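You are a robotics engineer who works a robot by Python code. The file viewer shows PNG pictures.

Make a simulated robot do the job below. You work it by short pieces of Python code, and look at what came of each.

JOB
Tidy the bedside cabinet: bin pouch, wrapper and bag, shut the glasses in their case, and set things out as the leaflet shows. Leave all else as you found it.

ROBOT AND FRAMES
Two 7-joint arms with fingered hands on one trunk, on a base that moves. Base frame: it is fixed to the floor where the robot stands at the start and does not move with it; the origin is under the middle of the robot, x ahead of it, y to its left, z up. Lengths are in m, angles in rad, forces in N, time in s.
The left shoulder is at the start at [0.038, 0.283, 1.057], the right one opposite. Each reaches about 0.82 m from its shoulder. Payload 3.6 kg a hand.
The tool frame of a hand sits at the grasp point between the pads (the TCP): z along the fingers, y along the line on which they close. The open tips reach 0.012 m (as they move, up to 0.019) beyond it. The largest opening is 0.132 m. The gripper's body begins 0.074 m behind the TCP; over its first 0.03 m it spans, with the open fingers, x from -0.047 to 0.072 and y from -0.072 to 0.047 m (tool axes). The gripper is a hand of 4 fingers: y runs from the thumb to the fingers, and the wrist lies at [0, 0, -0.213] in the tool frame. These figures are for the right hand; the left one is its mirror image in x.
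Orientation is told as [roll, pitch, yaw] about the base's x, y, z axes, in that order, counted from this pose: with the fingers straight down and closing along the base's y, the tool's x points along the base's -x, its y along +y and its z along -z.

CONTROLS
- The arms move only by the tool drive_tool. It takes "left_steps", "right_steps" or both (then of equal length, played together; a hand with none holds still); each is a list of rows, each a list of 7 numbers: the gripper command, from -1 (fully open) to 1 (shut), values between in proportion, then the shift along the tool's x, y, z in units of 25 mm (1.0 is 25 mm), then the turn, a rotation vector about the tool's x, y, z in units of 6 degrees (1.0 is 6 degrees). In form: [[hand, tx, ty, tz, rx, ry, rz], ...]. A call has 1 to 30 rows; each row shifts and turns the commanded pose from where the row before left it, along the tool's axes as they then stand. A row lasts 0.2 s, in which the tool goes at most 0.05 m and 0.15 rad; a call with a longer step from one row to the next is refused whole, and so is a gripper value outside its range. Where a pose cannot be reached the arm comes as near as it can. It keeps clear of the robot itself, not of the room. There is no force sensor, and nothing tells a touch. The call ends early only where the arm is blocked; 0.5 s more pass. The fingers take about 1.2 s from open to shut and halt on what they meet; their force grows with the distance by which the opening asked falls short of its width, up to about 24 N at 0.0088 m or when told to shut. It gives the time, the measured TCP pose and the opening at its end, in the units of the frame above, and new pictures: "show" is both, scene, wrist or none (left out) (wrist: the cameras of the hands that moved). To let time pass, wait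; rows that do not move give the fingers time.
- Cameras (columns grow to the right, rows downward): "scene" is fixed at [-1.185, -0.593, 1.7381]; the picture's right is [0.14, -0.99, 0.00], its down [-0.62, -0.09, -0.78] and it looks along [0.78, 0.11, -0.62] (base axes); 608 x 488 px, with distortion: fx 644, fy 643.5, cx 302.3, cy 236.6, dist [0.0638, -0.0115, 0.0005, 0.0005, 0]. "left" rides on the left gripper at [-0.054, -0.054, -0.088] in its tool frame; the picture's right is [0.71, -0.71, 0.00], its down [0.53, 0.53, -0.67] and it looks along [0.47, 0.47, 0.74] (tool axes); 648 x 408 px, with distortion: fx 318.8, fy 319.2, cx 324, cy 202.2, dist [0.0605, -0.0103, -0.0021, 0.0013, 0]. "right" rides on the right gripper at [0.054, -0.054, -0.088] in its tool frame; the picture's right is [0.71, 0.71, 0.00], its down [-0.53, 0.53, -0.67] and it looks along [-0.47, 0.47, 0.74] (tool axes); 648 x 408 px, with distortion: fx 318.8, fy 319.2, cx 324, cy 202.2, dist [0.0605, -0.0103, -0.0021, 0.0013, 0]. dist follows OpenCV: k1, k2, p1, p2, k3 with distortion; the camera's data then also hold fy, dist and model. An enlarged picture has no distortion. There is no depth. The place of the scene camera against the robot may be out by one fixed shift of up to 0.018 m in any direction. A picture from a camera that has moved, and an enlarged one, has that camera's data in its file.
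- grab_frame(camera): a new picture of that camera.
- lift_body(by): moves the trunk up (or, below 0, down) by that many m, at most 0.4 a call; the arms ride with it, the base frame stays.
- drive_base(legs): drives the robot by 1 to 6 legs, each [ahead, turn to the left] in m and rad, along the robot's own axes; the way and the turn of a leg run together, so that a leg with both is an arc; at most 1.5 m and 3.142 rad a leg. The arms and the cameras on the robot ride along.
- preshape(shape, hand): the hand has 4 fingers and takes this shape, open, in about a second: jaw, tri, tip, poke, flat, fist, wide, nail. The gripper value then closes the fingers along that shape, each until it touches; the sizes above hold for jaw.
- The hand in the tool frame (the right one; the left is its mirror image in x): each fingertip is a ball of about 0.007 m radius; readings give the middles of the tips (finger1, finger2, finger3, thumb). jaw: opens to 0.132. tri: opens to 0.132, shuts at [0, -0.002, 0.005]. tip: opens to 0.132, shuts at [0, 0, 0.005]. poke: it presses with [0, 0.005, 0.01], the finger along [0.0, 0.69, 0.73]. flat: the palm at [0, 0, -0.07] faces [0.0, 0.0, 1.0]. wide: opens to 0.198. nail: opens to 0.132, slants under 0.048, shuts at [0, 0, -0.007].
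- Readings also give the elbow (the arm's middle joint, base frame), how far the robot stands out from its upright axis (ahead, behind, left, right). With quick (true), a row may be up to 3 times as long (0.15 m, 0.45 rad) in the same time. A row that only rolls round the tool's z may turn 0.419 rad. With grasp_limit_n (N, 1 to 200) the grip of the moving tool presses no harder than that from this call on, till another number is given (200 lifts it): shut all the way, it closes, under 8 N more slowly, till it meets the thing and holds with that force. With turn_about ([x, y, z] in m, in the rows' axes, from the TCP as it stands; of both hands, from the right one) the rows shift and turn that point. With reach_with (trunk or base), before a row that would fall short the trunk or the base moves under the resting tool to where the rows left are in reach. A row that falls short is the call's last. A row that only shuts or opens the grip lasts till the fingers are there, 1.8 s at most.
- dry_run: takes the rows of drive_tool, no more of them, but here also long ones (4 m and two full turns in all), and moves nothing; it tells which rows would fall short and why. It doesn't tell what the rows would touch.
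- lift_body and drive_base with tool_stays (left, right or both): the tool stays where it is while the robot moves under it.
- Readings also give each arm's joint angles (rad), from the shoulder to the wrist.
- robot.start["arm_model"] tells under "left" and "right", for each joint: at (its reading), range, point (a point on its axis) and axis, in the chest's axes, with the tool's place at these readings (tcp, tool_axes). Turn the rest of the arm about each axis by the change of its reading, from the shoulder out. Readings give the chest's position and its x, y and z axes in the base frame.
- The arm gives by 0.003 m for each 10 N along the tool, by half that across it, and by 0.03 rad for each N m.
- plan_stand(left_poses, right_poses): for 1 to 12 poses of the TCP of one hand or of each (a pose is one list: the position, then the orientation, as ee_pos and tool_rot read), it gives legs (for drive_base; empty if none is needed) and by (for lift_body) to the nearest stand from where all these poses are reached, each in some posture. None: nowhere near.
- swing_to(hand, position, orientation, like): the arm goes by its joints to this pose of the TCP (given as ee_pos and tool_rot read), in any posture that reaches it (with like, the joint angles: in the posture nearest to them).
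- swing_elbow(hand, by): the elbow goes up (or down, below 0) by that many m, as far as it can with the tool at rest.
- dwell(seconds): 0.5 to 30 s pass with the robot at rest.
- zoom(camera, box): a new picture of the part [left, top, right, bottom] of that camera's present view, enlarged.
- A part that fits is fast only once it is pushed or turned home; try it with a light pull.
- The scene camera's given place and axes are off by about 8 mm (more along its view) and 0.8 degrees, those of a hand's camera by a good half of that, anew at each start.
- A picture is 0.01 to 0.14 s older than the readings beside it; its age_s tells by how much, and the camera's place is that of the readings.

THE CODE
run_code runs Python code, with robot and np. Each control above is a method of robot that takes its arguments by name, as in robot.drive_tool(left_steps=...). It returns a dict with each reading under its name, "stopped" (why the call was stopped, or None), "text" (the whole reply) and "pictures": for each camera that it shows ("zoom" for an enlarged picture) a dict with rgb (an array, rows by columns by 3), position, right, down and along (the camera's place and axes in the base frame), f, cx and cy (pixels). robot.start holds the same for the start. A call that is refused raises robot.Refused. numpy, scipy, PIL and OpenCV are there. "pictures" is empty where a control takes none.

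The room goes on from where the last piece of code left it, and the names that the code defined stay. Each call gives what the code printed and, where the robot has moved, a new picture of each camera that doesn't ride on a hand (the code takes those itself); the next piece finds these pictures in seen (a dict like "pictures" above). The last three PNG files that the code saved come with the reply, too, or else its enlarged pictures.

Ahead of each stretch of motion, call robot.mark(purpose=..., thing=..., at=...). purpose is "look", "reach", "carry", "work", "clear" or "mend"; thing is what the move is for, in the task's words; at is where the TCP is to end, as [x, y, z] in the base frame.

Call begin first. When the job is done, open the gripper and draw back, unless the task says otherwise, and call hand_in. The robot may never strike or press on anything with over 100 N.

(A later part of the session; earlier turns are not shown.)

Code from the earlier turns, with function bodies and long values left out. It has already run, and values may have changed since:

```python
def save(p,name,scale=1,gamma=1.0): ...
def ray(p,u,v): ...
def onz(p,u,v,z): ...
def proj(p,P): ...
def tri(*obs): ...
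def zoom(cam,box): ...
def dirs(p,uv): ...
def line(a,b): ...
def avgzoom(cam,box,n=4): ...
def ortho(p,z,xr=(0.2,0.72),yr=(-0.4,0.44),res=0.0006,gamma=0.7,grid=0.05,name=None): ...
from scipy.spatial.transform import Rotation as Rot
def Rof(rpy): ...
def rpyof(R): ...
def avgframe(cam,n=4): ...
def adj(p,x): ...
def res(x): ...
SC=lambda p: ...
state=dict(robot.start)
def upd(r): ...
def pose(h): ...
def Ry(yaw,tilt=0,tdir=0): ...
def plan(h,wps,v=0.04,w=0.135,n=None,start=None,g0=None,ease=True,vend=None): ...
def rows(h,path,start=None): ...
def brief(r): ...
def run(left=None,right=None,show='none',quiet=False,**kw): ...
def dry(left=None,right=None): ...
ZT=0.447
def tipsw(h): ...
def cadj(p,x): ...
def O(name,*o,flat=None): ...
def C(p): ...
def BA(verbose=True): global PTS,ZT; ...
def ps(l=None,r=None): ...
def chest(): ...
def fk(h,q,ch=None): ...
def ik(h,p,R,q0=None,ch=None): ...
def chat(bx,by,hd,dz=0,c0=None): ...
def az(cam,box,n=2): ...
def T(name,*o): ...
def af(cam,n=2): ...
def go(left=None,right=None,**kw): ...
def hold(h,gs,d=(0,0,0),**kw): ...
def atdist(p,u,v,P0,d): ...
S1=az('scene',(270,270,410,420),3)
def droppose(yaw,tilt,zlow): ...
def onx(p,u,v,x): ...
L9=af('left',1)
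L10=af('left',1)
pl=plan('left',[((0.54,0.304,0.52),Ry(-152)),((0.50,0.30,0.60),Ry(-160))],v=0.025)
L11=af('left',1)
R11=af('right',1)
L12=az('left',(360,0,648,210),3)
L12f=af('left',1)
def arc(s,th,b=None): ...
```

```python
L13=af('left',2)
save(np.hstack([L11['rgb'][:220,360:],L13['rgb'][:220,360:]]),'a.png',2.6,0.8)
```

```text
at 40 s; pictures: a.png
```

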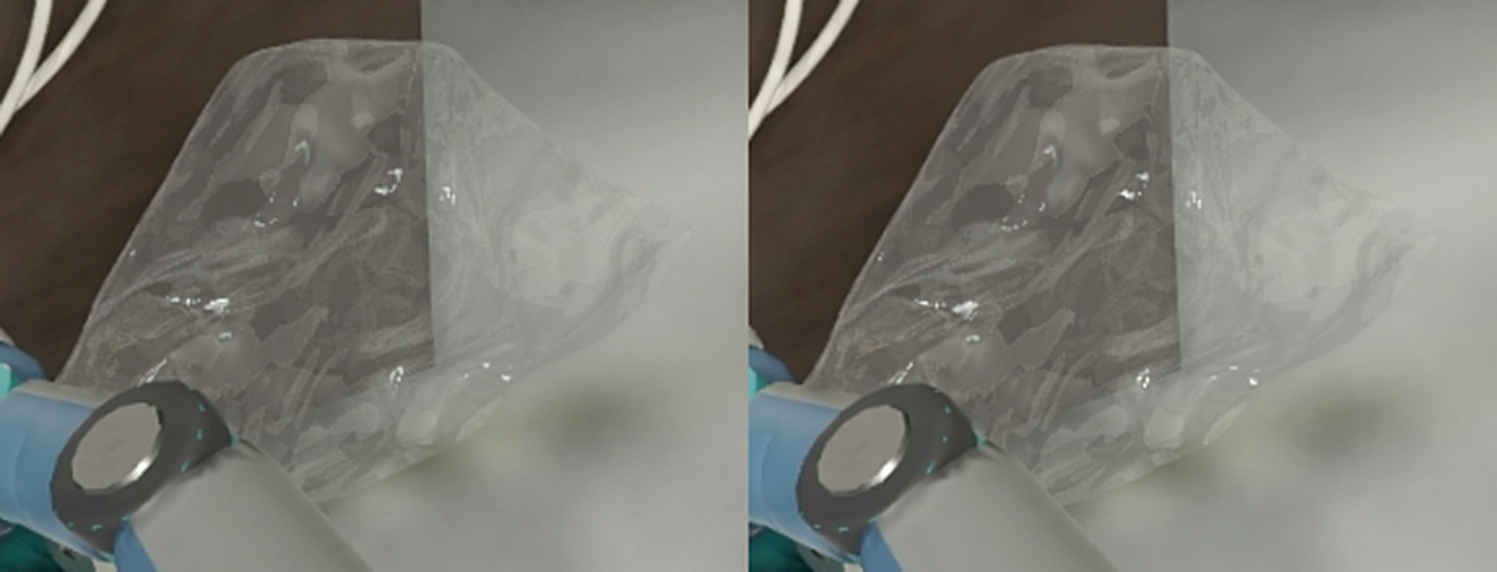

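```python
robot.mark(purpose='carry',thing='wrapper',at=[0.205,-0.455,0.37])
pl=plan('left',[((0.45,0.14,0.645),Ry(-170,12,-40)),((0.48,-0.08,0.63),Ry(-180,30,-44))])
r=go(left=pl)
if r is not None:
    r=upd(robot.drive_base(legs=[[-0.06,-0.82]]));brief(r);print([l for l in r['text'].split('\n') if ':' not in l or 'bump' in l])
    L14=af('left',1);save(L14,'a.png',1.5,0.7)
```

```text
left [0.4803, -0.0823, 0.6312] [0.386, 0.362, -3.068] w 0.0 q [1.614, 0.393, -1.025, 1.866, 0.949, -1.534, 0.105] el [0.4178, 0.2722, 0.7395]
right [0.4001, -0.3388, 0.5528] [0.002, 0.008, -0.349] w 0.131 q [1.089, 1.562, -0.894, 2.293, 1.487, -1.395, -0.187] el [0.2319, -0.569, 0.8222]
t 42.9 chest [0.0711, 0.0002, 0.8119] base [0.0049, 0.0011, -0.002] stopped None
left err mm [ 0.3 -2.3  1.2] deg [-0.3  0.3  0. ]
left [0.3408, -0.2826, 0.629] [0.367, 0.376, 2.664] w 0.0 q [1.616, 0.401, -1.033, 1.873, 0.941, -1.552, 0.112] el [0.4701, 0.0491, 0.7454]
right [0.1327, -0.462, 0.5524] [0.011, 0.001, -0.903] w 0.1307 q [1.08, 1.574, -0.888, 2.306, 1.484, -1.375, -0.188] el [-0.1332, -0.567, 0.8247]
t 46.5 chest [0.0323, -0.0002, 0.8112] base [-0.0293, 0.036, -0.558] stopped stopped in leg 1: the robot was blocked; the commanded pose is now the measured one
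[]
at 47 s; pictures: scene, a.png
```

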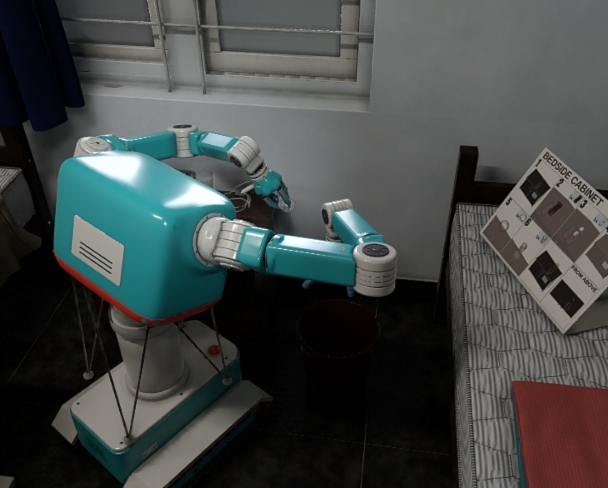

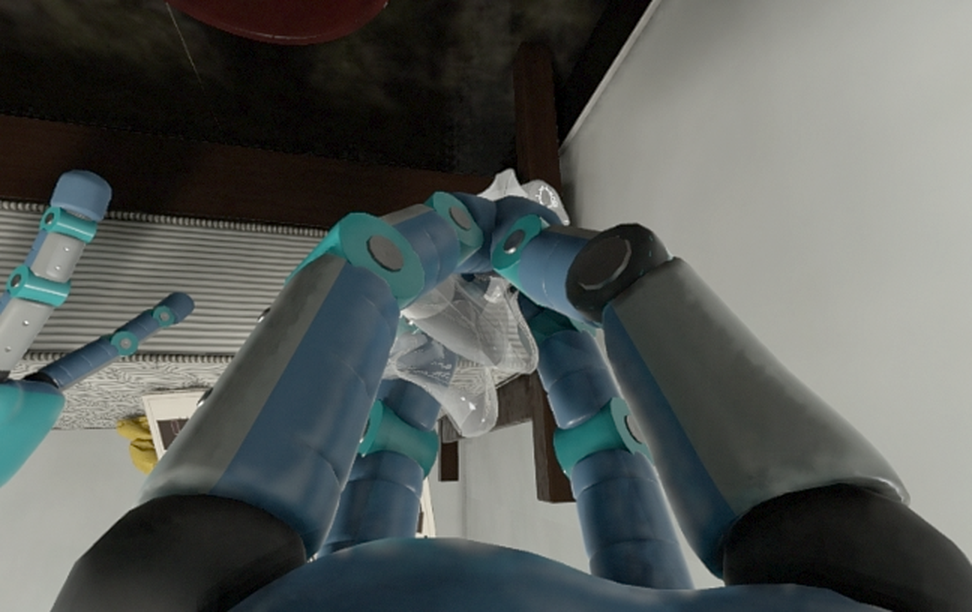

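```python
print(r['text'])
S3=az('scene',(20,230,300,488),3);save(S3,'a.png',2.2,0.45)
S4=az('scene',(190,160,300,270),3);save(S4,'b.png',2,0.5)
```

```text
time_s: 46.5
left_ee_pos: [0.3408, -0.2826, 0.629]
left_tool_rot: [0.367, 0.376, 2.664]
left_grip_width: 0.0
left_shape: jaw
left_fingertips: [[-0.0044, 0.0, 0.0048], [0.0004, 0.0076, 0.0072], [0.0104, -0.0007, 0.009], [-0.0002, -0.0027, 0.0074]]
left_joint angles: [1.616, 0.401, -1.033, 1.873, 0.941, -1.552, 0.112]
left_elbow: [0.4701, 0.0491, 0.7454]
right_ee_pos: [0.1327, -0.462, 0.5524]
right_tool_rot: [0.011, 0.001, -0.903]
right_grip_width: 0.1307
right_shape: tip
right_fingertips: [[0.0951, 0.0004, -0.0094], [-0.0005, 0.073, 0.0044], [-0.0961, -0.0003, -0.0088], [-0.0003, -0.0731, 0.0047]]
right_joint angles: [1.08, 1.574, -0.888, 2.306, 1.484, -1.375, -0.188]
right_elbow: [-0.1332, -0.567, 0.8247]
trunk travel left (down, up): [-0.089, 0.587]
robot x, y, heading: [-0.0293, 0.036, -0.558]
stands out: [0.51, 0.26, 0.354, 0.638]
chest position: [0.0323, -0.0002, 0.8112]
chest axes: [[0.8005, -0.498, -0.3335], [0.5282, 0.8491, 0.0], [0.2832, -0.1762, 0.9427]]
stopped in leg 1: the robot was blocked; the commanded pose is now the measured one
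at 51 s; pictures: a.png, b.png
```

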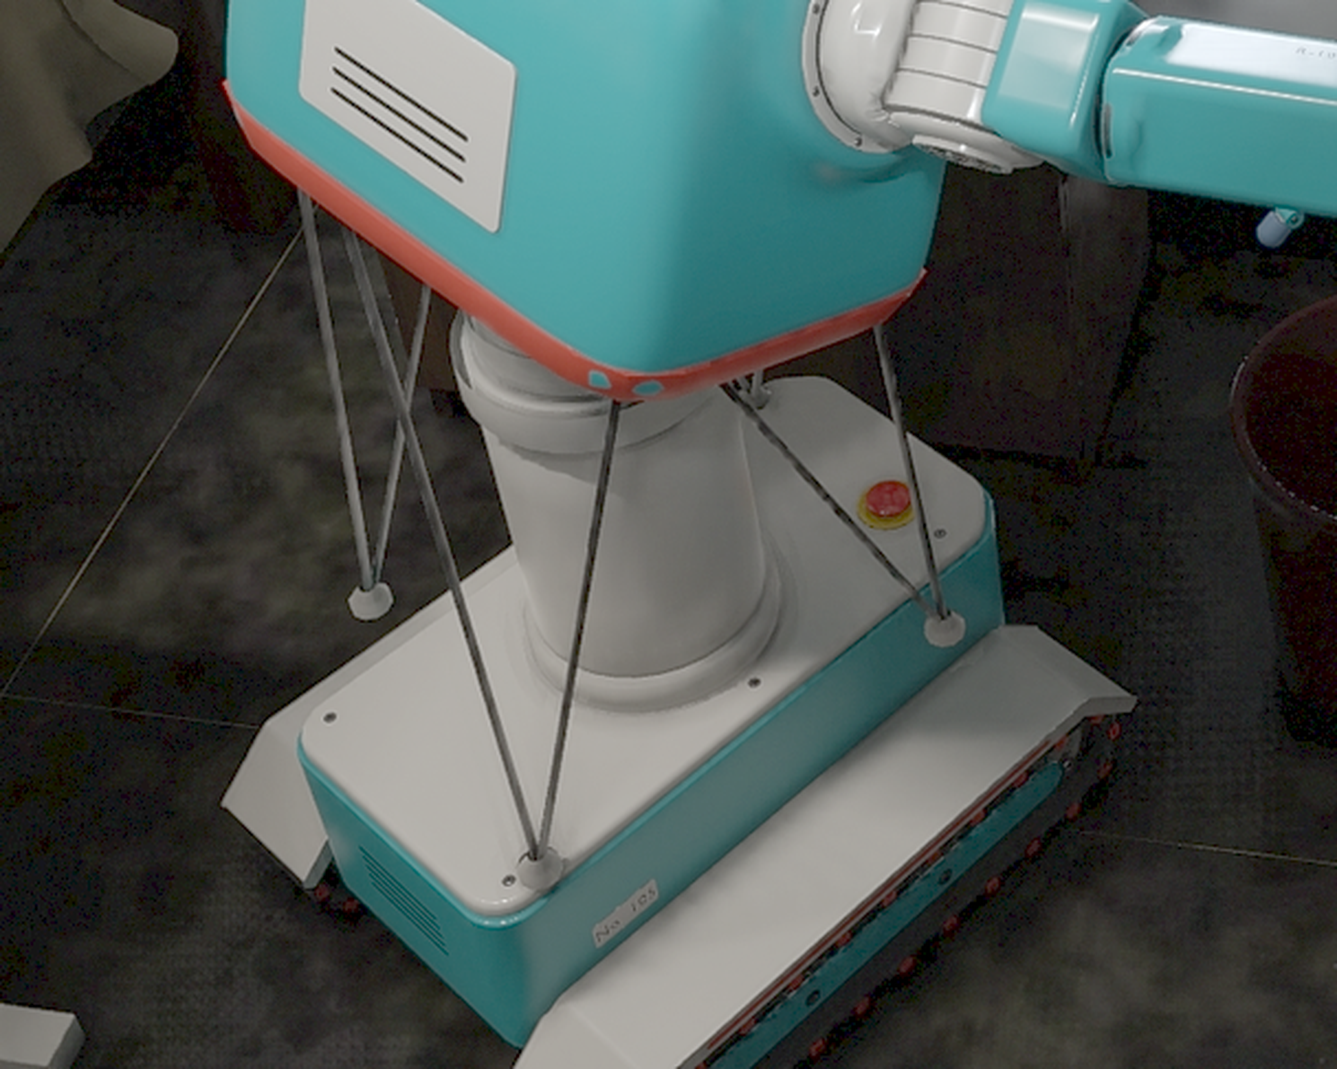

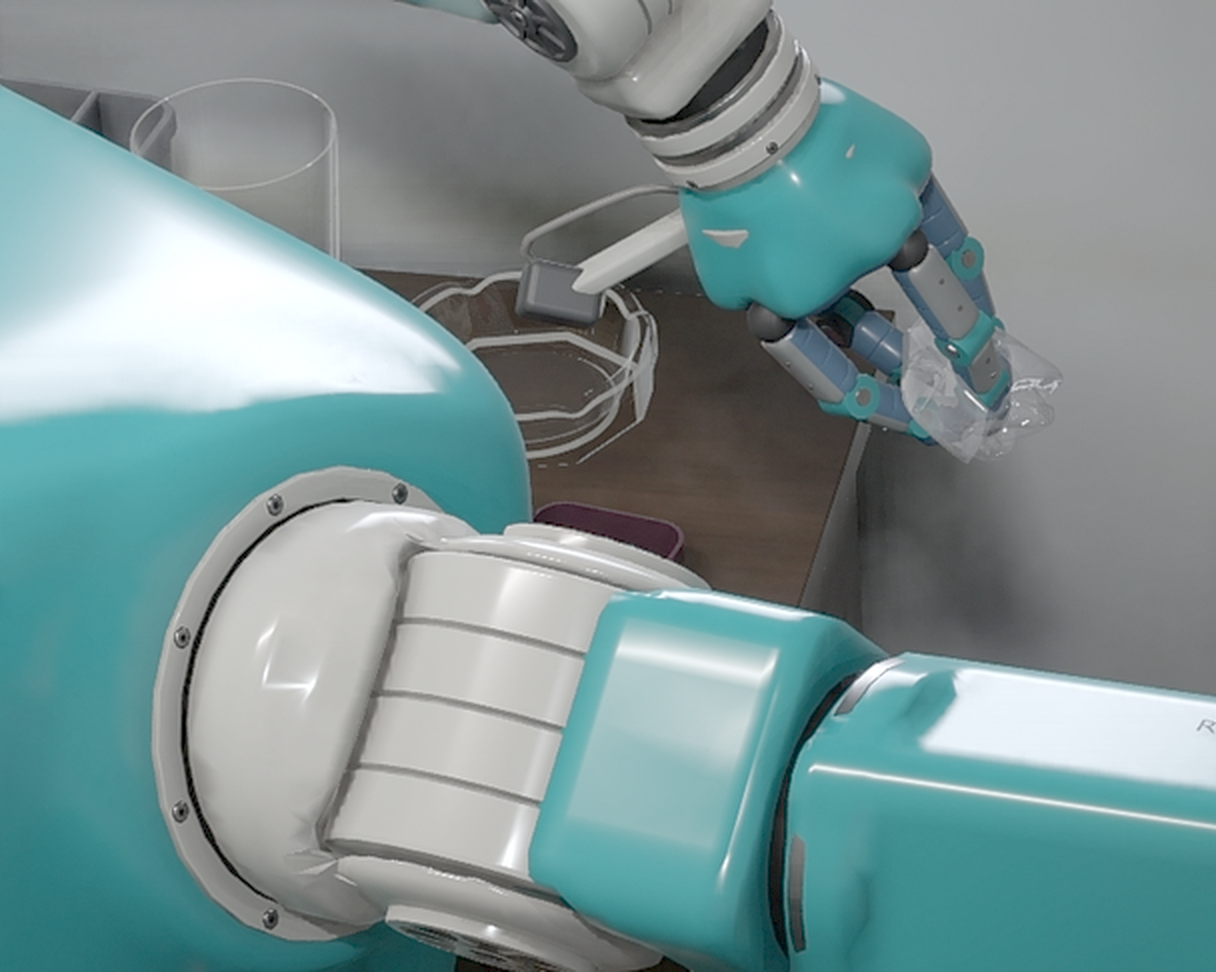

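```python
b=np.array(state['robot x, y, heading']);Rb=Rot.from_euler('z',b[2]).as_matrix()
for z in (0.08,0.10,0.12):
    print(z,[(Rb.T@(onz(C(S3),u/2.2,v/2.2,z)-[b[0],b[1],0])).round(3) for u,v in ((222,803),(1137,700),(1037,627),(308,885))])
print('foot',onz(C(S3),1085/2.2,497/2.2,0),onz(C(S1),85/2,495/2,0), 'door bottom',onz(C(S1),80/2,452/2,0.035))
pr=plan('right',[((-0.02,-0.52,0.56),Ry(-65))])
for tilt,tgt in ((45,(0.215,-0.43,0.42)),(55,(0.215,-0.43,0.42)),(55,(0.215,-0.41,0.42))):
    R=Ry(-212,tilt,-100)
    q,e,pts=ik('left',np.array(tgt),R);print(tilt,q.round(2),round(e,1),pts[1],pts[3],pts[5])
    dry(left=plan('left',[((0.27,-0.38,0.53),Ry(-210,42,-90)),(tgt,R)]),right=pr)
```

```text
0.08 [array([-0.257,  0.221,  0.08 ]), array([ 0.245, -0.225,  0.08 ]), array([ 0.246, -0.119,  0.08 ]), array([-0.255,  0.113,  0.08 ])]
0.1 [array([-0.261,  0.204,  0.1  ]), array([ 0.234, -0.236,  0.1  ]), array([ 0.235, -0.131,  0.1  ]), array([-0.26 ,  0.098,  0.1  ])]
0.12 [array([-0.266,  0.188,  0.12 ]), array([ 0.224, -0.247,  0.12 ]), array([ 0.224, -0.144,  0.12 ]), array([-0.265,  0.083,  0.12 ])]
foot [ 0.321  -0.1858  0.    ] [ 0.334  -0.1783 -0.    ] door bottom [ 0.3334 -0.1775  0.035 ]
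45 [ 1.32 -0.13 -1.26  1.02  0.63 -0.67 -0.03] 0.0 [0.2146 0.214  0.8133] [ 0.3287 -0.0121  0.6289] [ 0.2411 -0.2817  0.5705]
9 every row is in reach
left fingertips at the last pose, as now bent (base frame): [[0.211, -0.431, 0.415], [0.211, -0.439, 0.42], [0.223, -0.44, 0.416], [0.216, -0.433, 0.413]]
right fingertips at the last pose, as now bent (base frame): [[-0.062, -0.432, 0.568], [0.044, -0.488, 0.555], [0.018, -0.606, 0.569], [-0.088, -0.549, 0.555]]
55 [ 1.2  -0.09 -1.23  1.07  0.43 -0.51  0.01] 0.0 [0.2137 0.2154 0.8115] [0.3275 0.0129 0.6011] [ 0.2453 -0.2583  0.5421]
9 every row is in reach
left fingertips at the last pose, as now bent (base frame): [[0.211, -0.432, 0.416], [0.211, -0.439, 0.422], [0.223, -0.44, 0.418], [0.216, -0.434, 0.414]]
right fingertips at the last pose, as now bent (base frame): [[-0.062, -0.432, 0.568], [0.044, -0.488, 0.555], [0.018, -0.606, 0.569], [-0.088, -0.549, 0.555]]
55 [ 1.15 -0.03 -1.23  1.2   0.38 -0.56  0.04] 0.0 [0.2133 0.216  0.8108] [0.3377 0.0318 0.5898] [ 0.2453 -0.2383  0.5421]
9 every row is in reach
left fingertips at the last pose, as now bent (base frame): [[0.211, -0.412, 0.416], [0.211, -0.419, 0.422], [0.223, -0.421, 0.418], [0.216, -0.414, 0.414]]
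right fingertips at the last pose, as now bent (base frame): [[-0.062, -0.432, 0.568], [0.044, -0.488, 0.555], [0.018, -0.606, 0.569], [-0.088, -0.549, 0.555]]
at 52 s; pictures: scene
```

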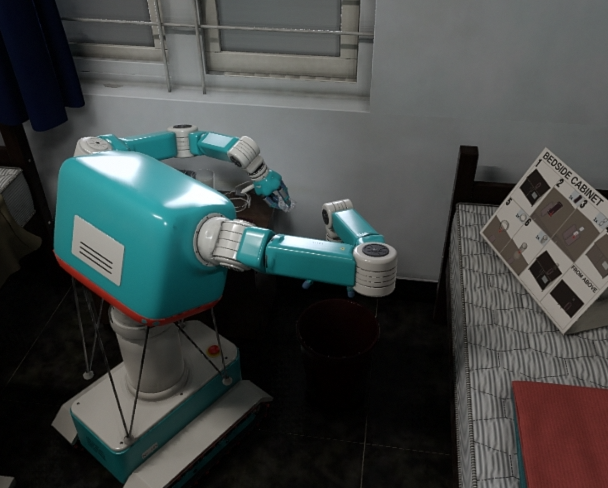

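```python
robot.mark(purpose='carry',thing='wrapper',at=[0.21,-0.445,0.40])
Rdrop=Ry(-212,43,-100)
pl=plan('left',[((0.27,-0.38,0.54),Ry(-210,38,-90)),((0.21,-0.445,0.40),Rdrop)],n=11)
pr=plan('right',[((-0.02,-0.52,0.56),Ry(-65))])
r=go(left=pl,right=pr)
S5=az('scene',(240,190,410,400),2);save(S5,'a.png',2,0.5)
```

```text
NOT RUN 11 left hand would fall short: row 9, 10, 11 (row 9: the arm would meet the robot's body; short by 0.014 m and 0.017 rad; no clear posture reaches the last pose from here; with reach_with the robot looks for a place from which the rows are in reach)
left fingertips at the last pose, as now bent (base frame): [[0.207, -0.446, 0.395], [0.206, -0.454, 0.4], [0.218, -0.455, 0.396], [0.211, -0.447, 0.393]]
right fingertips at the last pose, as now bent (base frame): [[-0.062, -0.432, 0.568], [0.044, -0.488, 0.555], [0.018, -0.606, 0.569], [-0.088, -0.549, 0.555]]
at 52 s; pictures: scene, a.png
```

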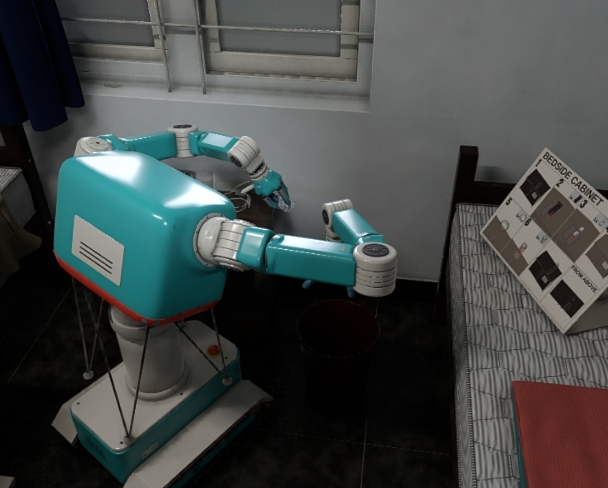

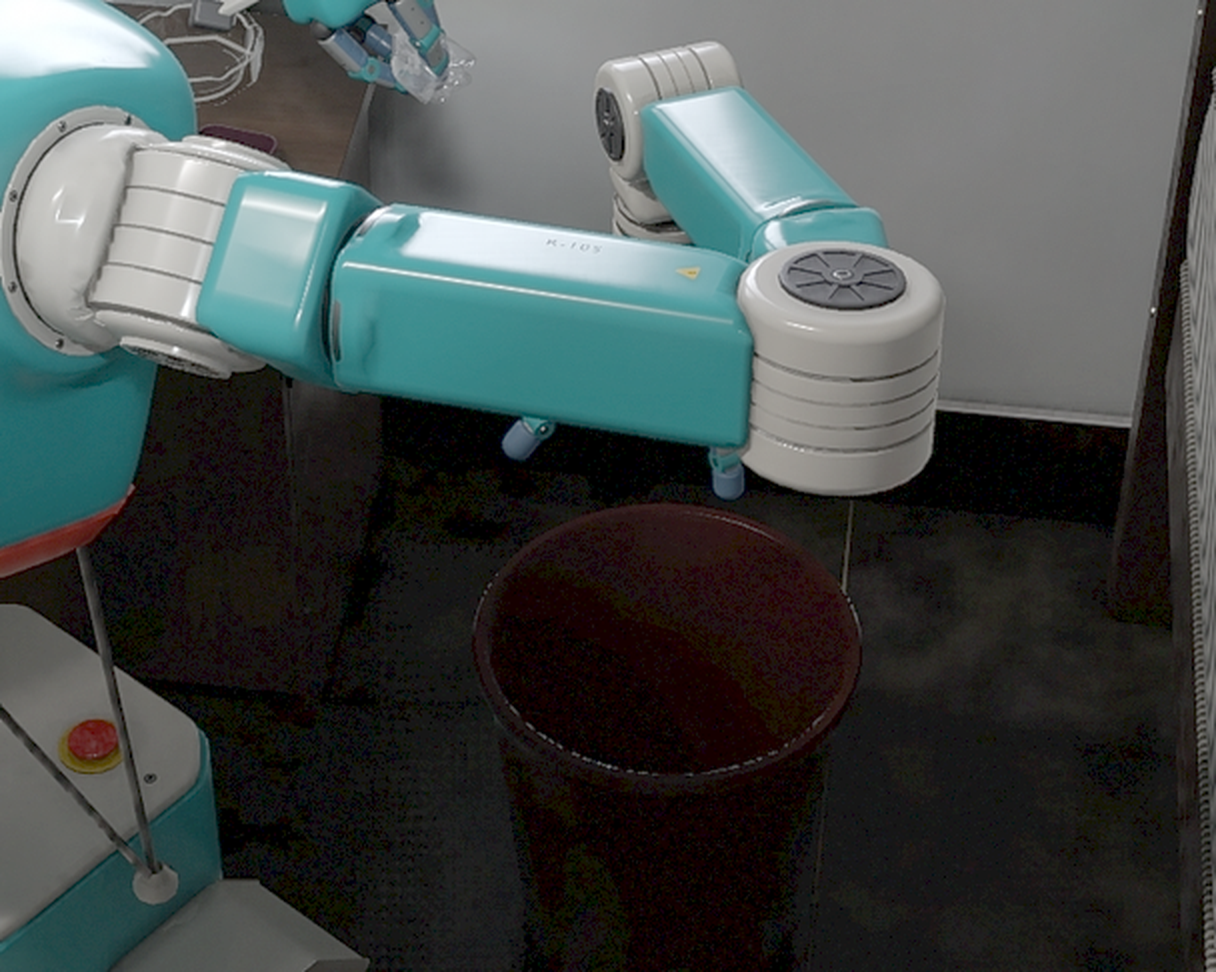

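```python
def ok(left=None,right=None):
    ps_={h:p for h,p in(('left',left),('right',right)) if p}
    N=max(len(p) for p in ps_.values())
    d=robot.dry_run(**{h+'_steps':rows(h,list(p)+[p[-1]]*(N-len(p)))[:30] for h,p in ps_.items()})['text']
    return 'every row is in reach' in d and 'fall short' not in d
for tilt,tgt in ((48,(0.215,-0.44,0.40)),(52,(0.215,-0.44,0.405)),(50,(0.215,-0.432,0.41)),(55,(0.215,-0.43,0.42))):
    Rdrop=Ry(-230,tilt,-100)
    pl=plan('left',[((0.27,-0.38,0.54),Ry(-220,42,-90)),(tgt,Rdrop)],n=11)
    if ok(left=pl,right=pr): print(tilt,tgt);break
robot.mark(purpose='carry',thing='wrapper',at=list(tgt))
r=go(left=pl,right=pr)
S5=az('scene',(240,190,410,400),2);save(S5,'a.png',2,0.5)
```

```text
50 (0.215, -0.432, 0.41)
left [0.2154, -0.431, 0.4086] [0.744, 0.518, 2.476] w 0.0 q [1.314, -0.106, -1.346, 1.011, 0.545, -0.529, -0.222] el [0.3323, -0.0049, 0.627]
right [-0.021, -0.5211, 0.5599] [0.001, 0.001, -1.135] w 0.1307 q [0.817, 2.246, -1.086, 2.396, 1.691, -0.785, -0.489] el [-0.2297, -0.4828, 0.9737]
t 54.3 chest [0.032, 0.0, 0.8112] base [-0.0294, 0.036, -0.558] stopped None
left err mm [ 0.4  1.  -1.4] deg [-0.3 -0.   0.1]
right err mm [-1.  -1.1 -0.1] deg [ 0.1 -0.  -0. ]
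at 54 s; pictures: scene, a.png
```

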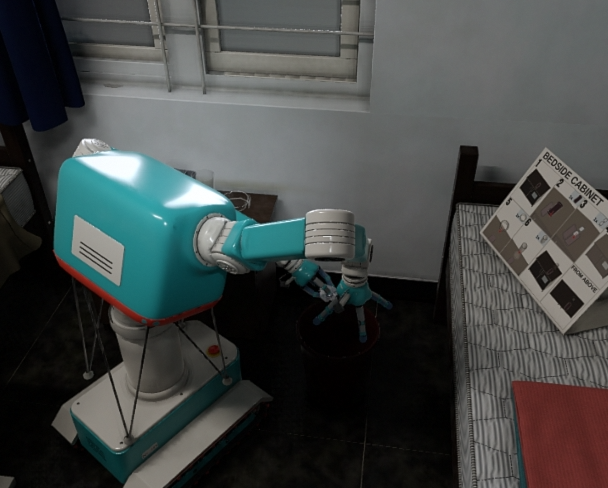

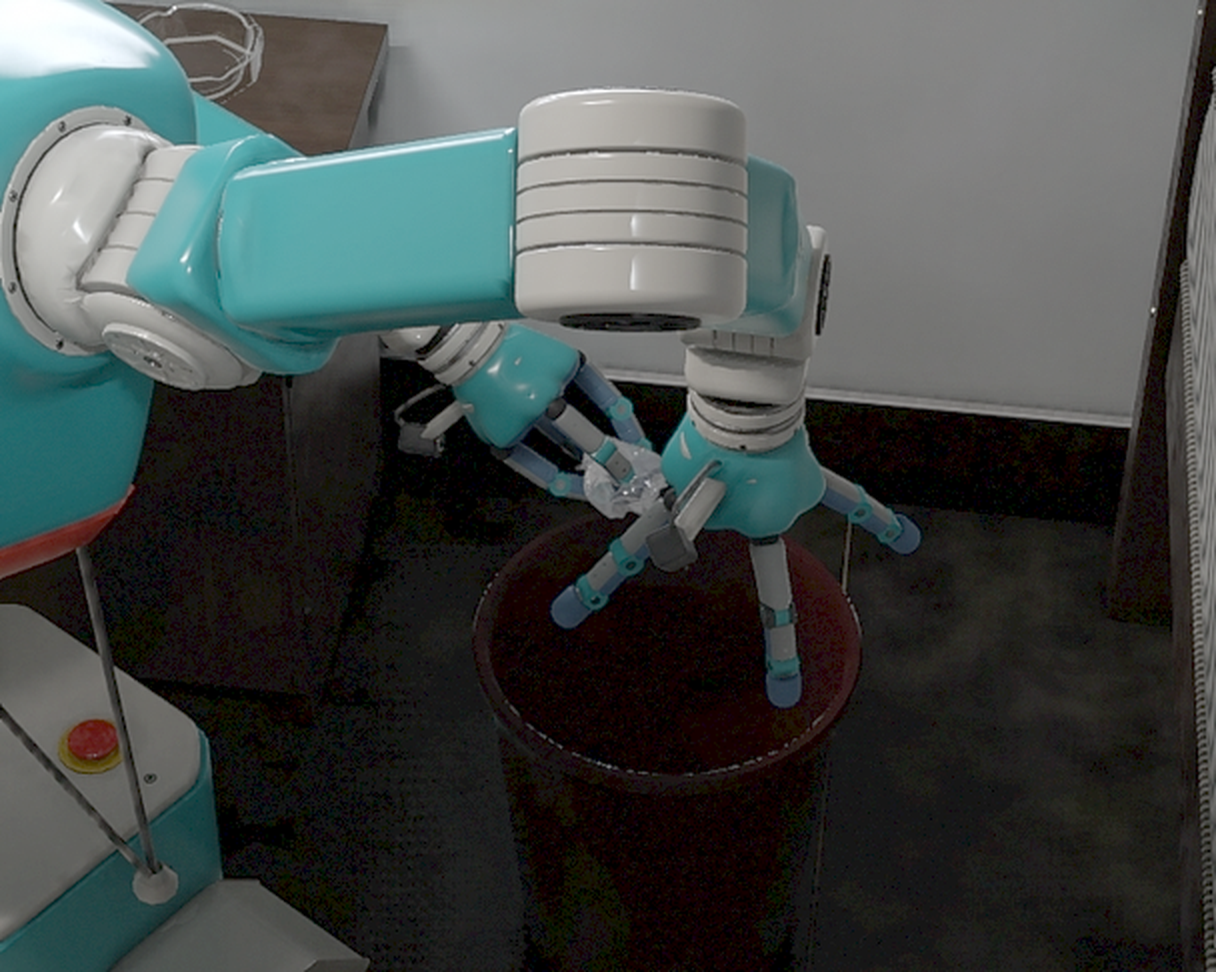

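```python
robot.mark(purpose='clear',thing='wrapper',at=list(tgt))
r=hold('left',[-1])
S6=az('scene',(240,190,410,400),2);save(S6,'a.png',1.5,0.5)
R15=af('right',2);save(R15,'b.png',2,0.55)
```

```text
left [0.2159, -0.4312, 0.409] [0.741, 0.519, 2.476] w 0.132 q [1.314, -0.106, -1.344, 1.011, 0.545, -0.531, -0.222] el [0.3332, -0.007, 0.6276]
right [-0.0209, -0.521, 0.5599] [0.003, 0.001, -1.135] w 0.1307 q [0.817, 2.246, -1.086, 2.396, 1.691, -0.785, -0.489] el [-0.2297, -0.4828, 0.9737]
t 55.5 chest [0.032, 0.0, 0.8112] base [-0.0294, 0.036, -0.558] stopped None
[[-0.0729, 0.0003, 0.0051], [-0.0002, 0.0722, 0.0046], [0.0724, 0.0003, 0.0051], [0.0004, -0.0728, 0.0056]]
at 56 s; pictures: scene, a.png, b.png
```

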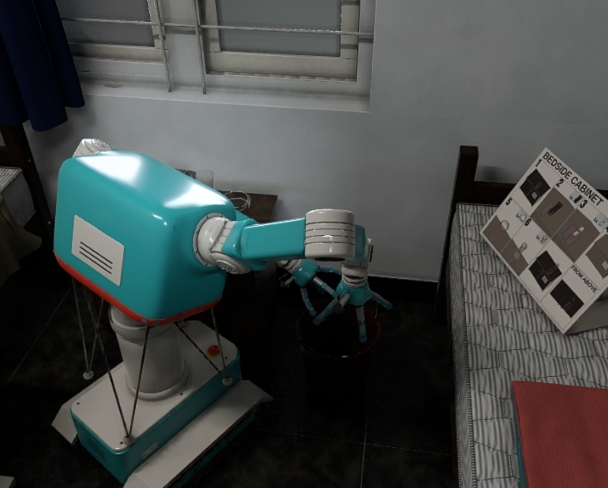

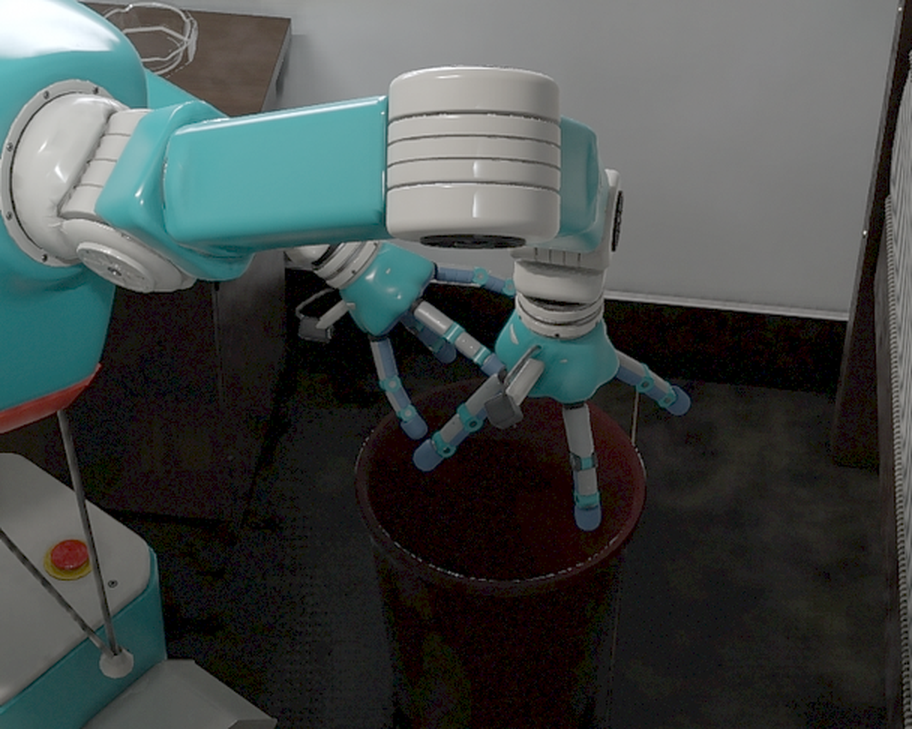

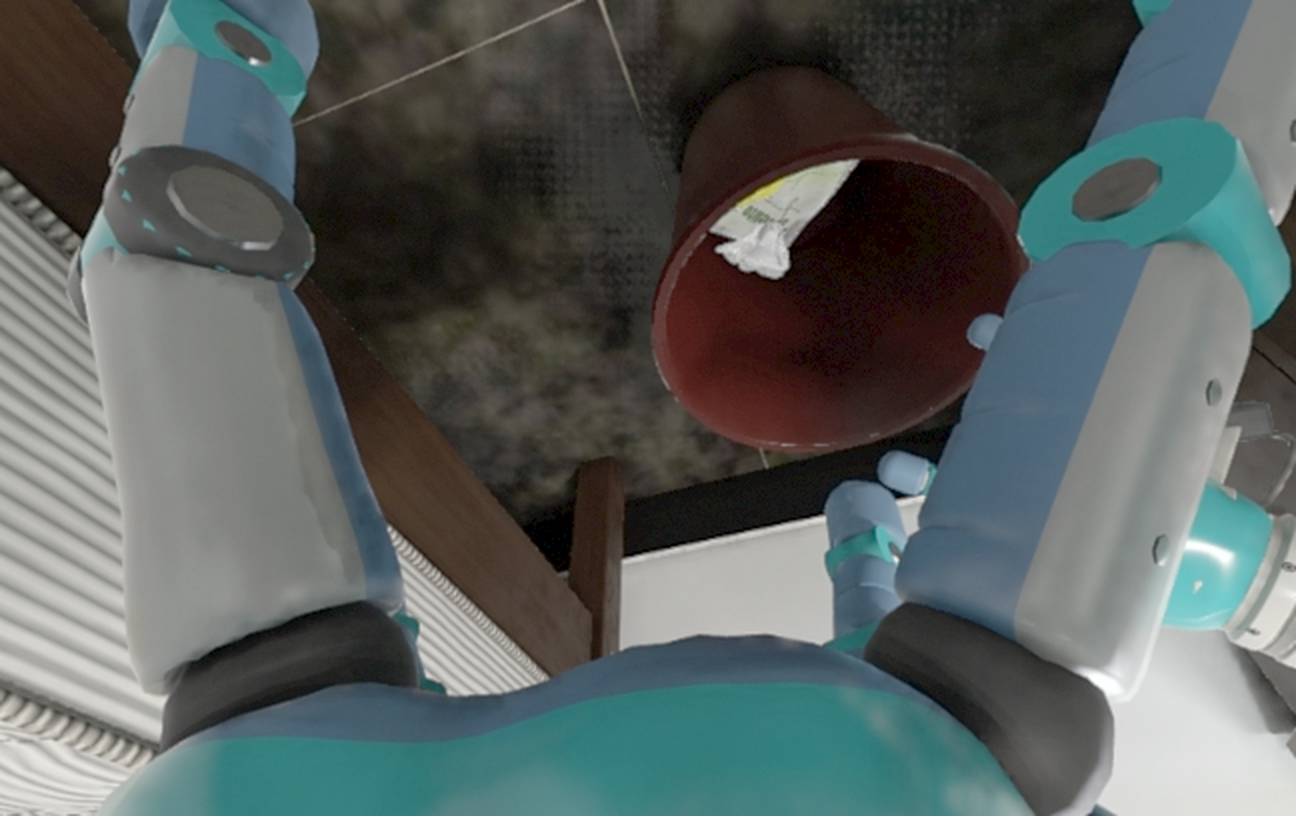

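```python
robot.mark(purpose='reach',thing='bag',at=[0.53,0.36,0.59])
pl=plan('left',[((0.30,-0.36,0.58),Ry(-215,40,-85)),((0.47,-0.10,0.65),Ry(-185,22,-45)),((0.50,0.18,0.655),Ry(-155,8,0)),((0.52,0.365,0.60),Ry(-135))],v=0.044)
print(len(pl))
r=go(left=pl)
L16=af('left',2);save(L16,'a.png',2,0.8)
```

```text
25
left [0.5204, 0.3651, 0.6029] [-0.008, 0.002, -2.36] w 0.1314 q [0.906, 2.382, -1.239, 2.126, 2.046, -0.852, -0.293] el [0.3135, 0.4473, 0.9981]
right [-0.021, -0.5209, 0.56] [0.003, 0.001, -1.135] w 0.1307 q [0.815, 2.243, -1.086, 2.396, 1.688, -0.785, -0.487] el [-0.2262, -0.4833, 0.9765]
t 61.4 chest [0.0323, -0.0009, 0.8132] base [-0.0294, 0.036, -0.558] stopped None
left err mm [0.4 0.1 2.9] deg [ 0.4  0.2 -0.2]
at 61 s; pictures: scene, a.png
```

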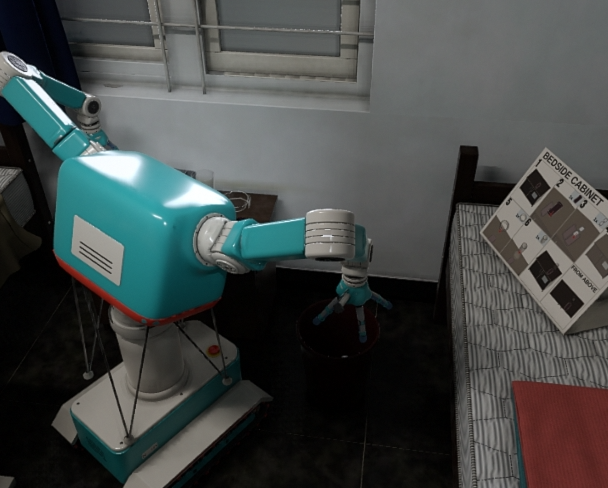

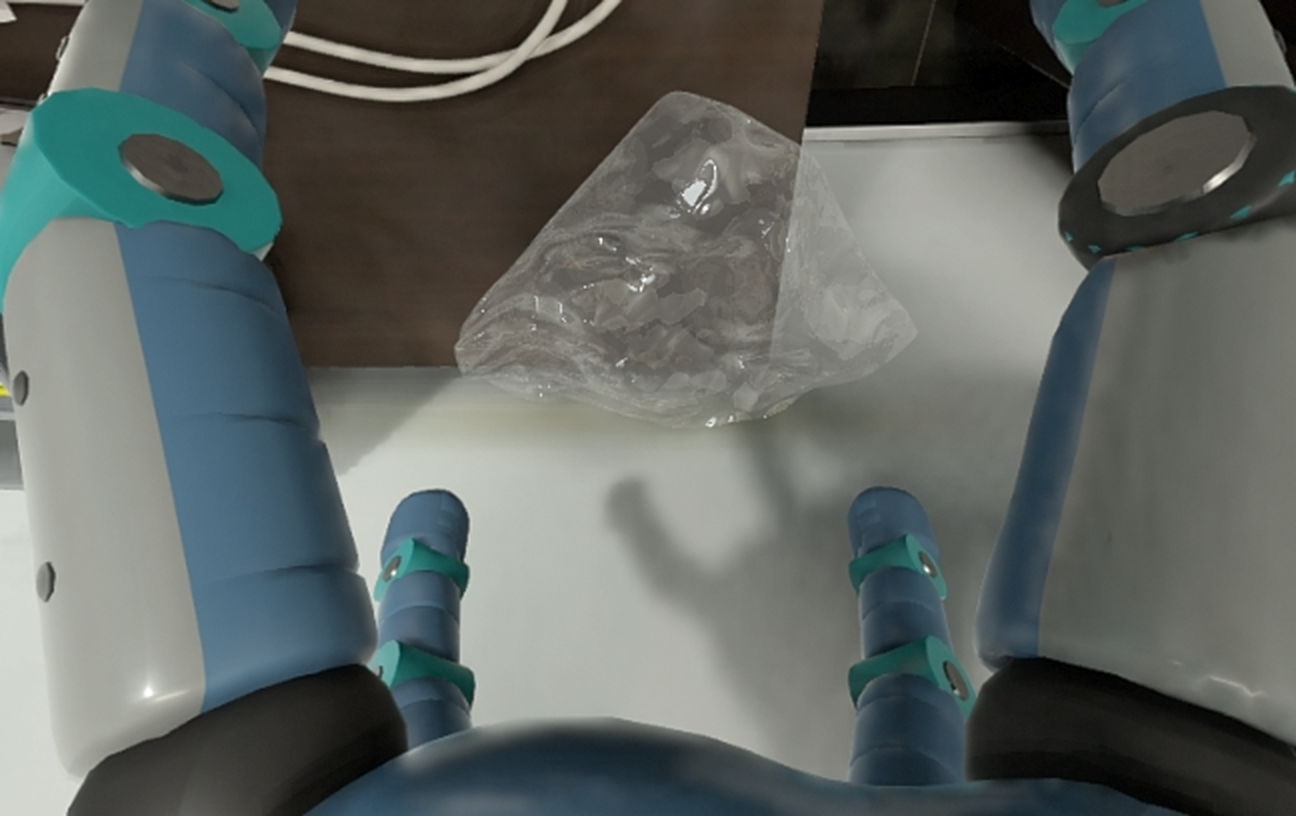

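```python
L16a=az('left',(210,20,480,230),3);save(L16a,'a.png',2.2,0.9)
a=ortho(C(L16a),ZT+0.002,xr=(0.48,0.72),yr=(0.24,0.52),res=0.0004,gamma=0.8,grid=0.02)
b=ortho(C(L12),ZT+0.002,xr=(0.48,0.72),yr=(0.24,0.52),res=0.0004,gamma=0.8,grid=0.02)
save(np.hstack([a,b]),'b.png')
print('corner',onz(C(L16),769/2,367/2,ZT))
```

```text
corner [0.6439 0.4226 0.444 ]
at 61 s; pictures: a.png, b.png
```

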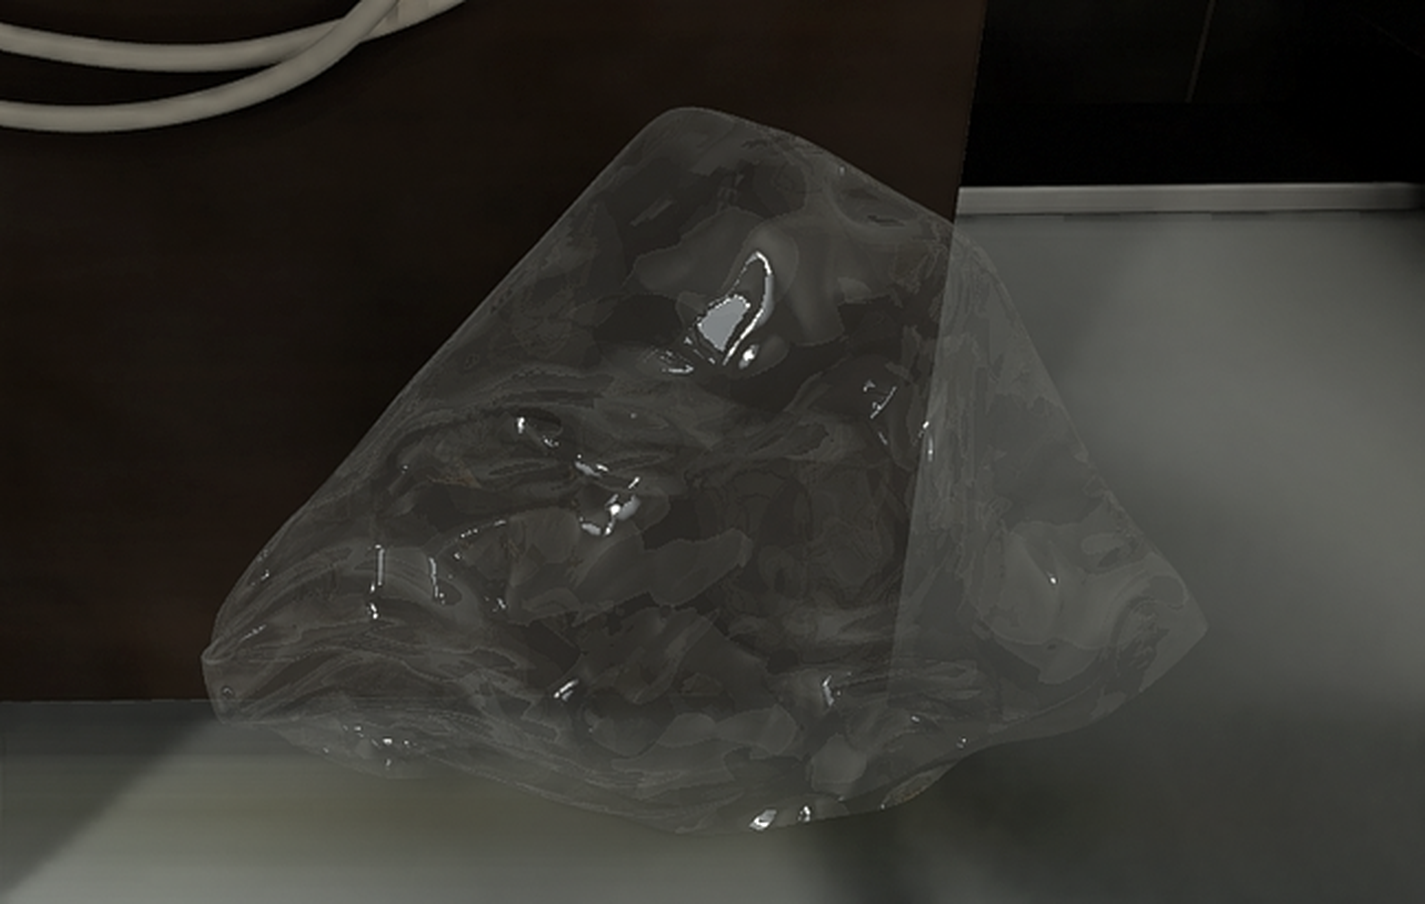

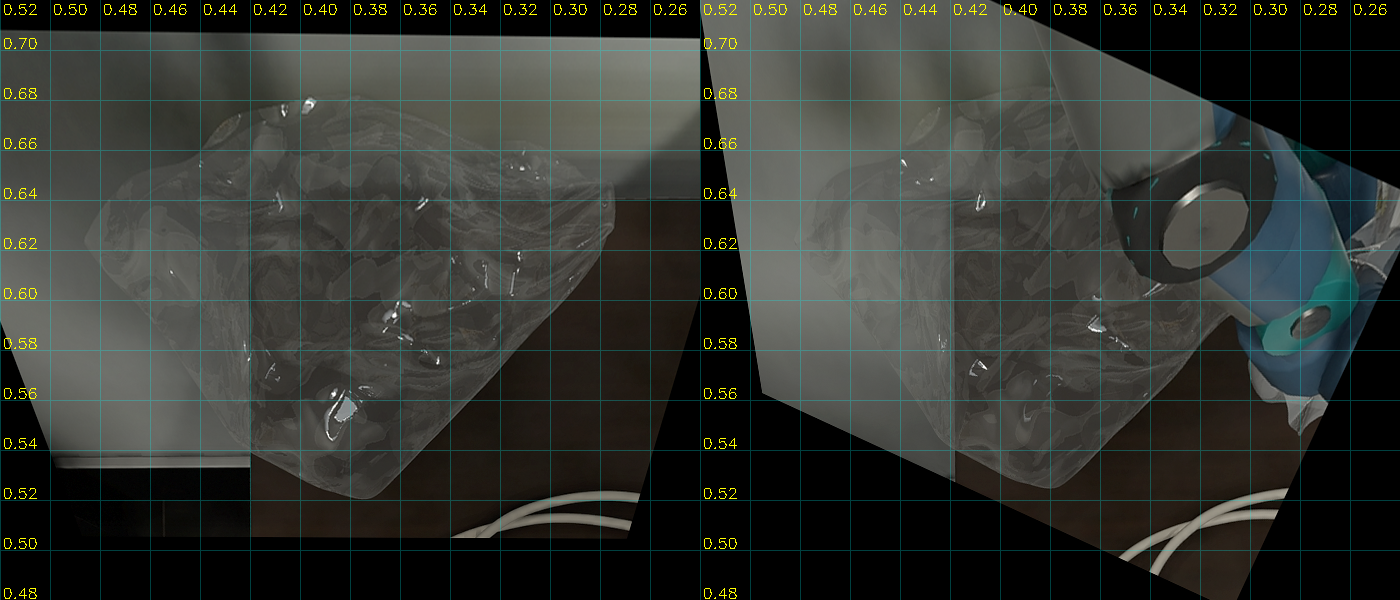

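```python
robot.mark(purpose='reach',thing='bag',at=[0.584,0.374,0.463])
pl=plan('left',[((0.575,0.373,0.53),Ry(-135),-0.3),((0.584,0.374,0.485),Ry(-135),-0.25),((0.584,0.374,0.464),Ry(-135),-0.25)],v=0.022)
r=go(left=pl);print(state['left_fingertips'])
L17=af('left',1);save(L17,'a.png',1.5,0.8)
```

```text
left [0.5856, 0.3724, 0.4636] [0.0, 0.0, -2.361] w 0.0649 q [0.778, 1.929, -1.269, 1.768, 1.855, -0.721, -0.236] el [0.4033, 0.4487, 0.8897]
right [-0.021, -0.521, 0.5598] [0.003, 0.001, -1.135] w 0.1307 q [0.815, 2.243, -1.086, 2.396, 1.688, -0.785, -0.485] el [-0.2262, -0.4833, 0.9765]
t 63.7 chest [0.0323, -0.0009, 0.8132] base [-0.0294, 0.036, -0.558] stopped None
left err mm [ 1.6 -1.6 -0.4] deg [ 0.   0.  -0.3]
[[-0.0349, 0.0007, 0.0038], [0.0004, 0.0373, 0.0053], [0.0359, 0.0001, 0.0046], [0.0, -0.04, 0.0048]]
at 64 s; pictures: scene, a.png
```

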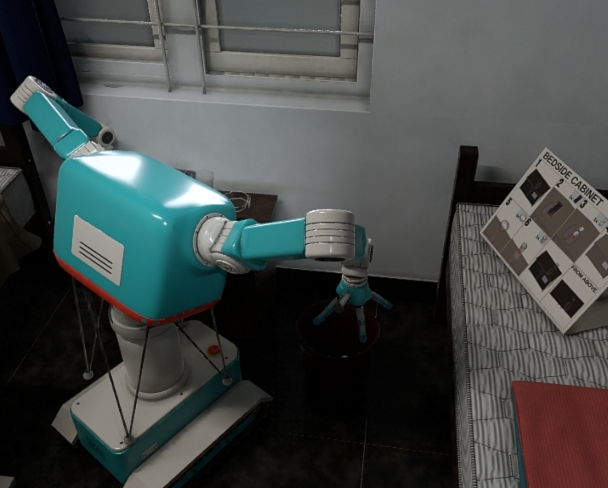

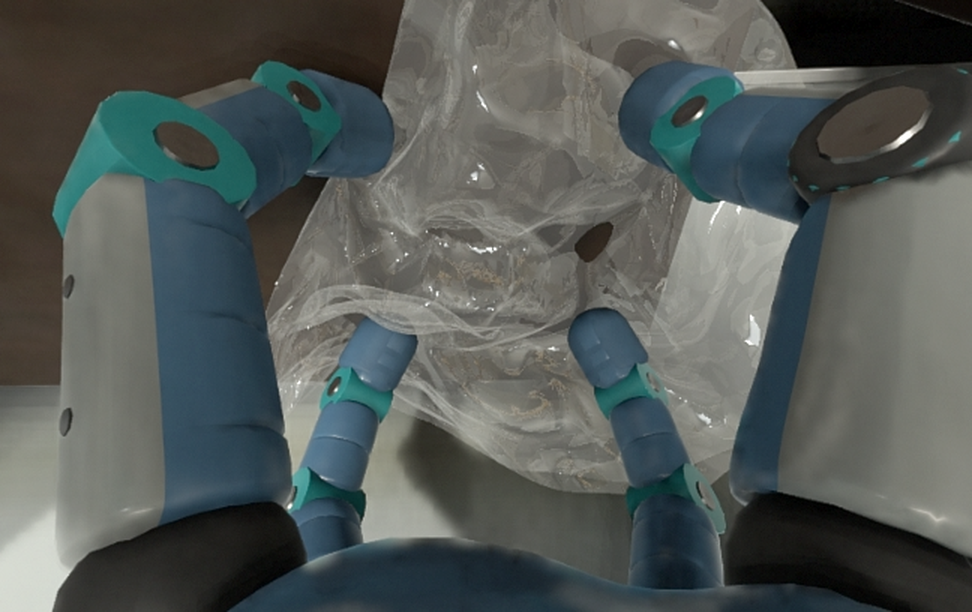

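```python
r=hold('left',[0.1,0.4,0.7,1,1],d=(0,0,-0.002))
L18=af('left',1);save(L18,'a.png',1.5,0.8)
```

```text
left [0.5853, 0.373, 0.4644] [0.002, 0.002, -2.361] w 0.0364 q [0.78, 1.925, -1.267, 1.766, 1.852, -0.723, -0.234] el [0.4032, 0.453, 0.8901]
right [-0.0211, -0.521, 0.5599] [0.003, 0.001, -1.135] w 0.1307 q [0.815, 2.243, -1.086, 2.396, 1.688, -0.785, -0.485] el [-0.2262, -0.4833, 0.9765]
t 65.8 chest [0.0321, -0.001, 0.8132] base [-0.0294, 0.036, -0.558] stopped None
[[-0.0189, -0.0006, 0.0056], [0.0004, 0.0235, 0.006], [0.0206, 0.0011, 0.0061], [0.0003, -0.03, 0.0052]]
at 66 s; pictures: scene, a.png
```

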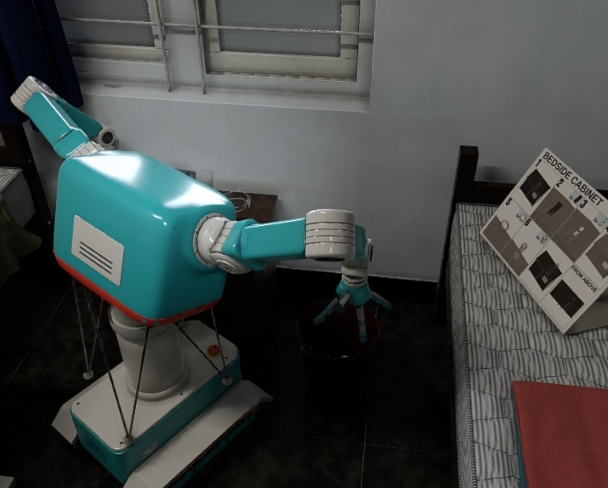

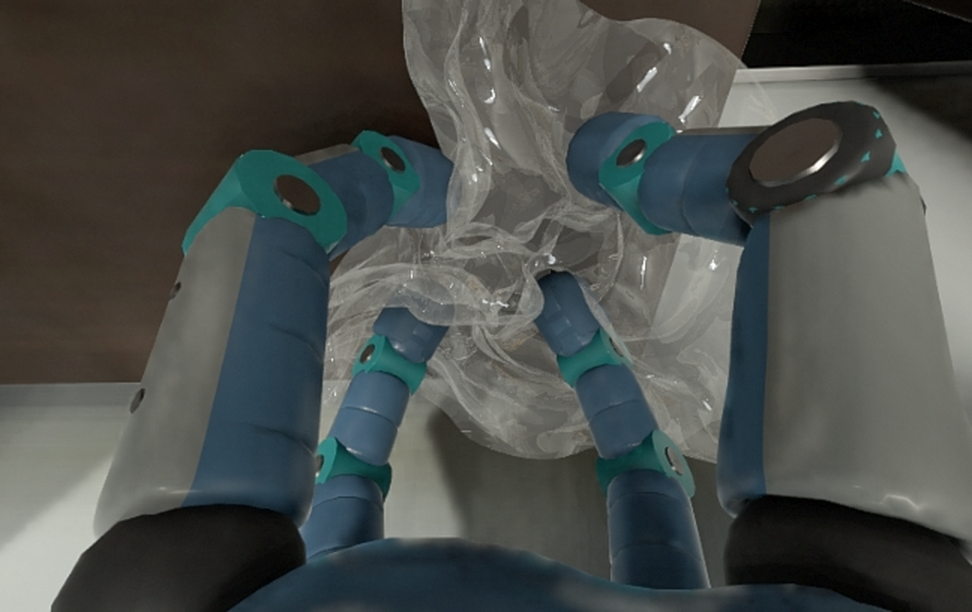

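```python
r=hold('left',[1,1,1,1])
print(state['left_grip_width'])
if state['left_grip_width']<0.03:
    robot.mark(purpose='carry',thing='bag',at=[0.53,0.35,0.60])
    pl=plan('left',[((0.578,0.372,0.50),Ry(-135)),((0.53,0.35,0.61),Ry(-140))],v=0.022)
    r=go(left=pl);print(state['left_fingertips'])
L18=af('left',1);save(L18,'a.png',2,0.8)
```

```text
left [0.586, 0.3731, 0.4671] [0.002, 0.002, -2.359] w 0.0121 q [0.782, 1.93, -1.265, 1.766, 1.855, -0.726, -0.237] el [0.4037, 0.4517, 0.8907]
right [-0.0213, -0.5211, 0.5598] [0.003, 0.001, -1.135] w 0.1307 q [0.815, 2.243, -1.086, 2.396, 1.688, -0.785, -0.485] el [-0.2262, -0.4833, 0.9765]
t 70.1 chest [0.0318, -0.0011, 0.8132] base [-0.0294, 0.036, -0.558] stopped None
[[-0.0049, 0.0004, 0.0108], [0.0001, 0.0111, 0.0067], [0.0079, 0.0006, 0.0065], [0.0002, -0.0099, -0.0004]]
0.0121
left [0.5283, 0.3485, 0.6062] [0.001, -0.006, -2.438] w 0.0121 q [0.929, 2.356, -1.201, 2.122, 2.033, -0.888, -0.321] el [0.3178, 0.4481, 0.9946]
right [-0.0209, -0.521, 0.56] [0.003, 0.001, -1.135] w 0.1307 q [0.819, 2.25, -1.084, 2.398, 1.695, -0.785, -0.49] el [-0.2283, -0.4779, 0.9729]
t 72.5 chest [0.0318, -0.0003, 0.8108] base [-0.0294, 0.036, -0.558] stopped None
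left err mm [-1.7 -1.5 -3.8] deg [-0.3  0.2  0.3]
[[-0.0049, 0.0004, 0.0108], [0.0001, 0.0111, 0.0067], [0.0079, 0.0006, 0.0065], [0.0002, -0.0099, -0.0004]]
at 72 s; pictures: scene, a.png
```

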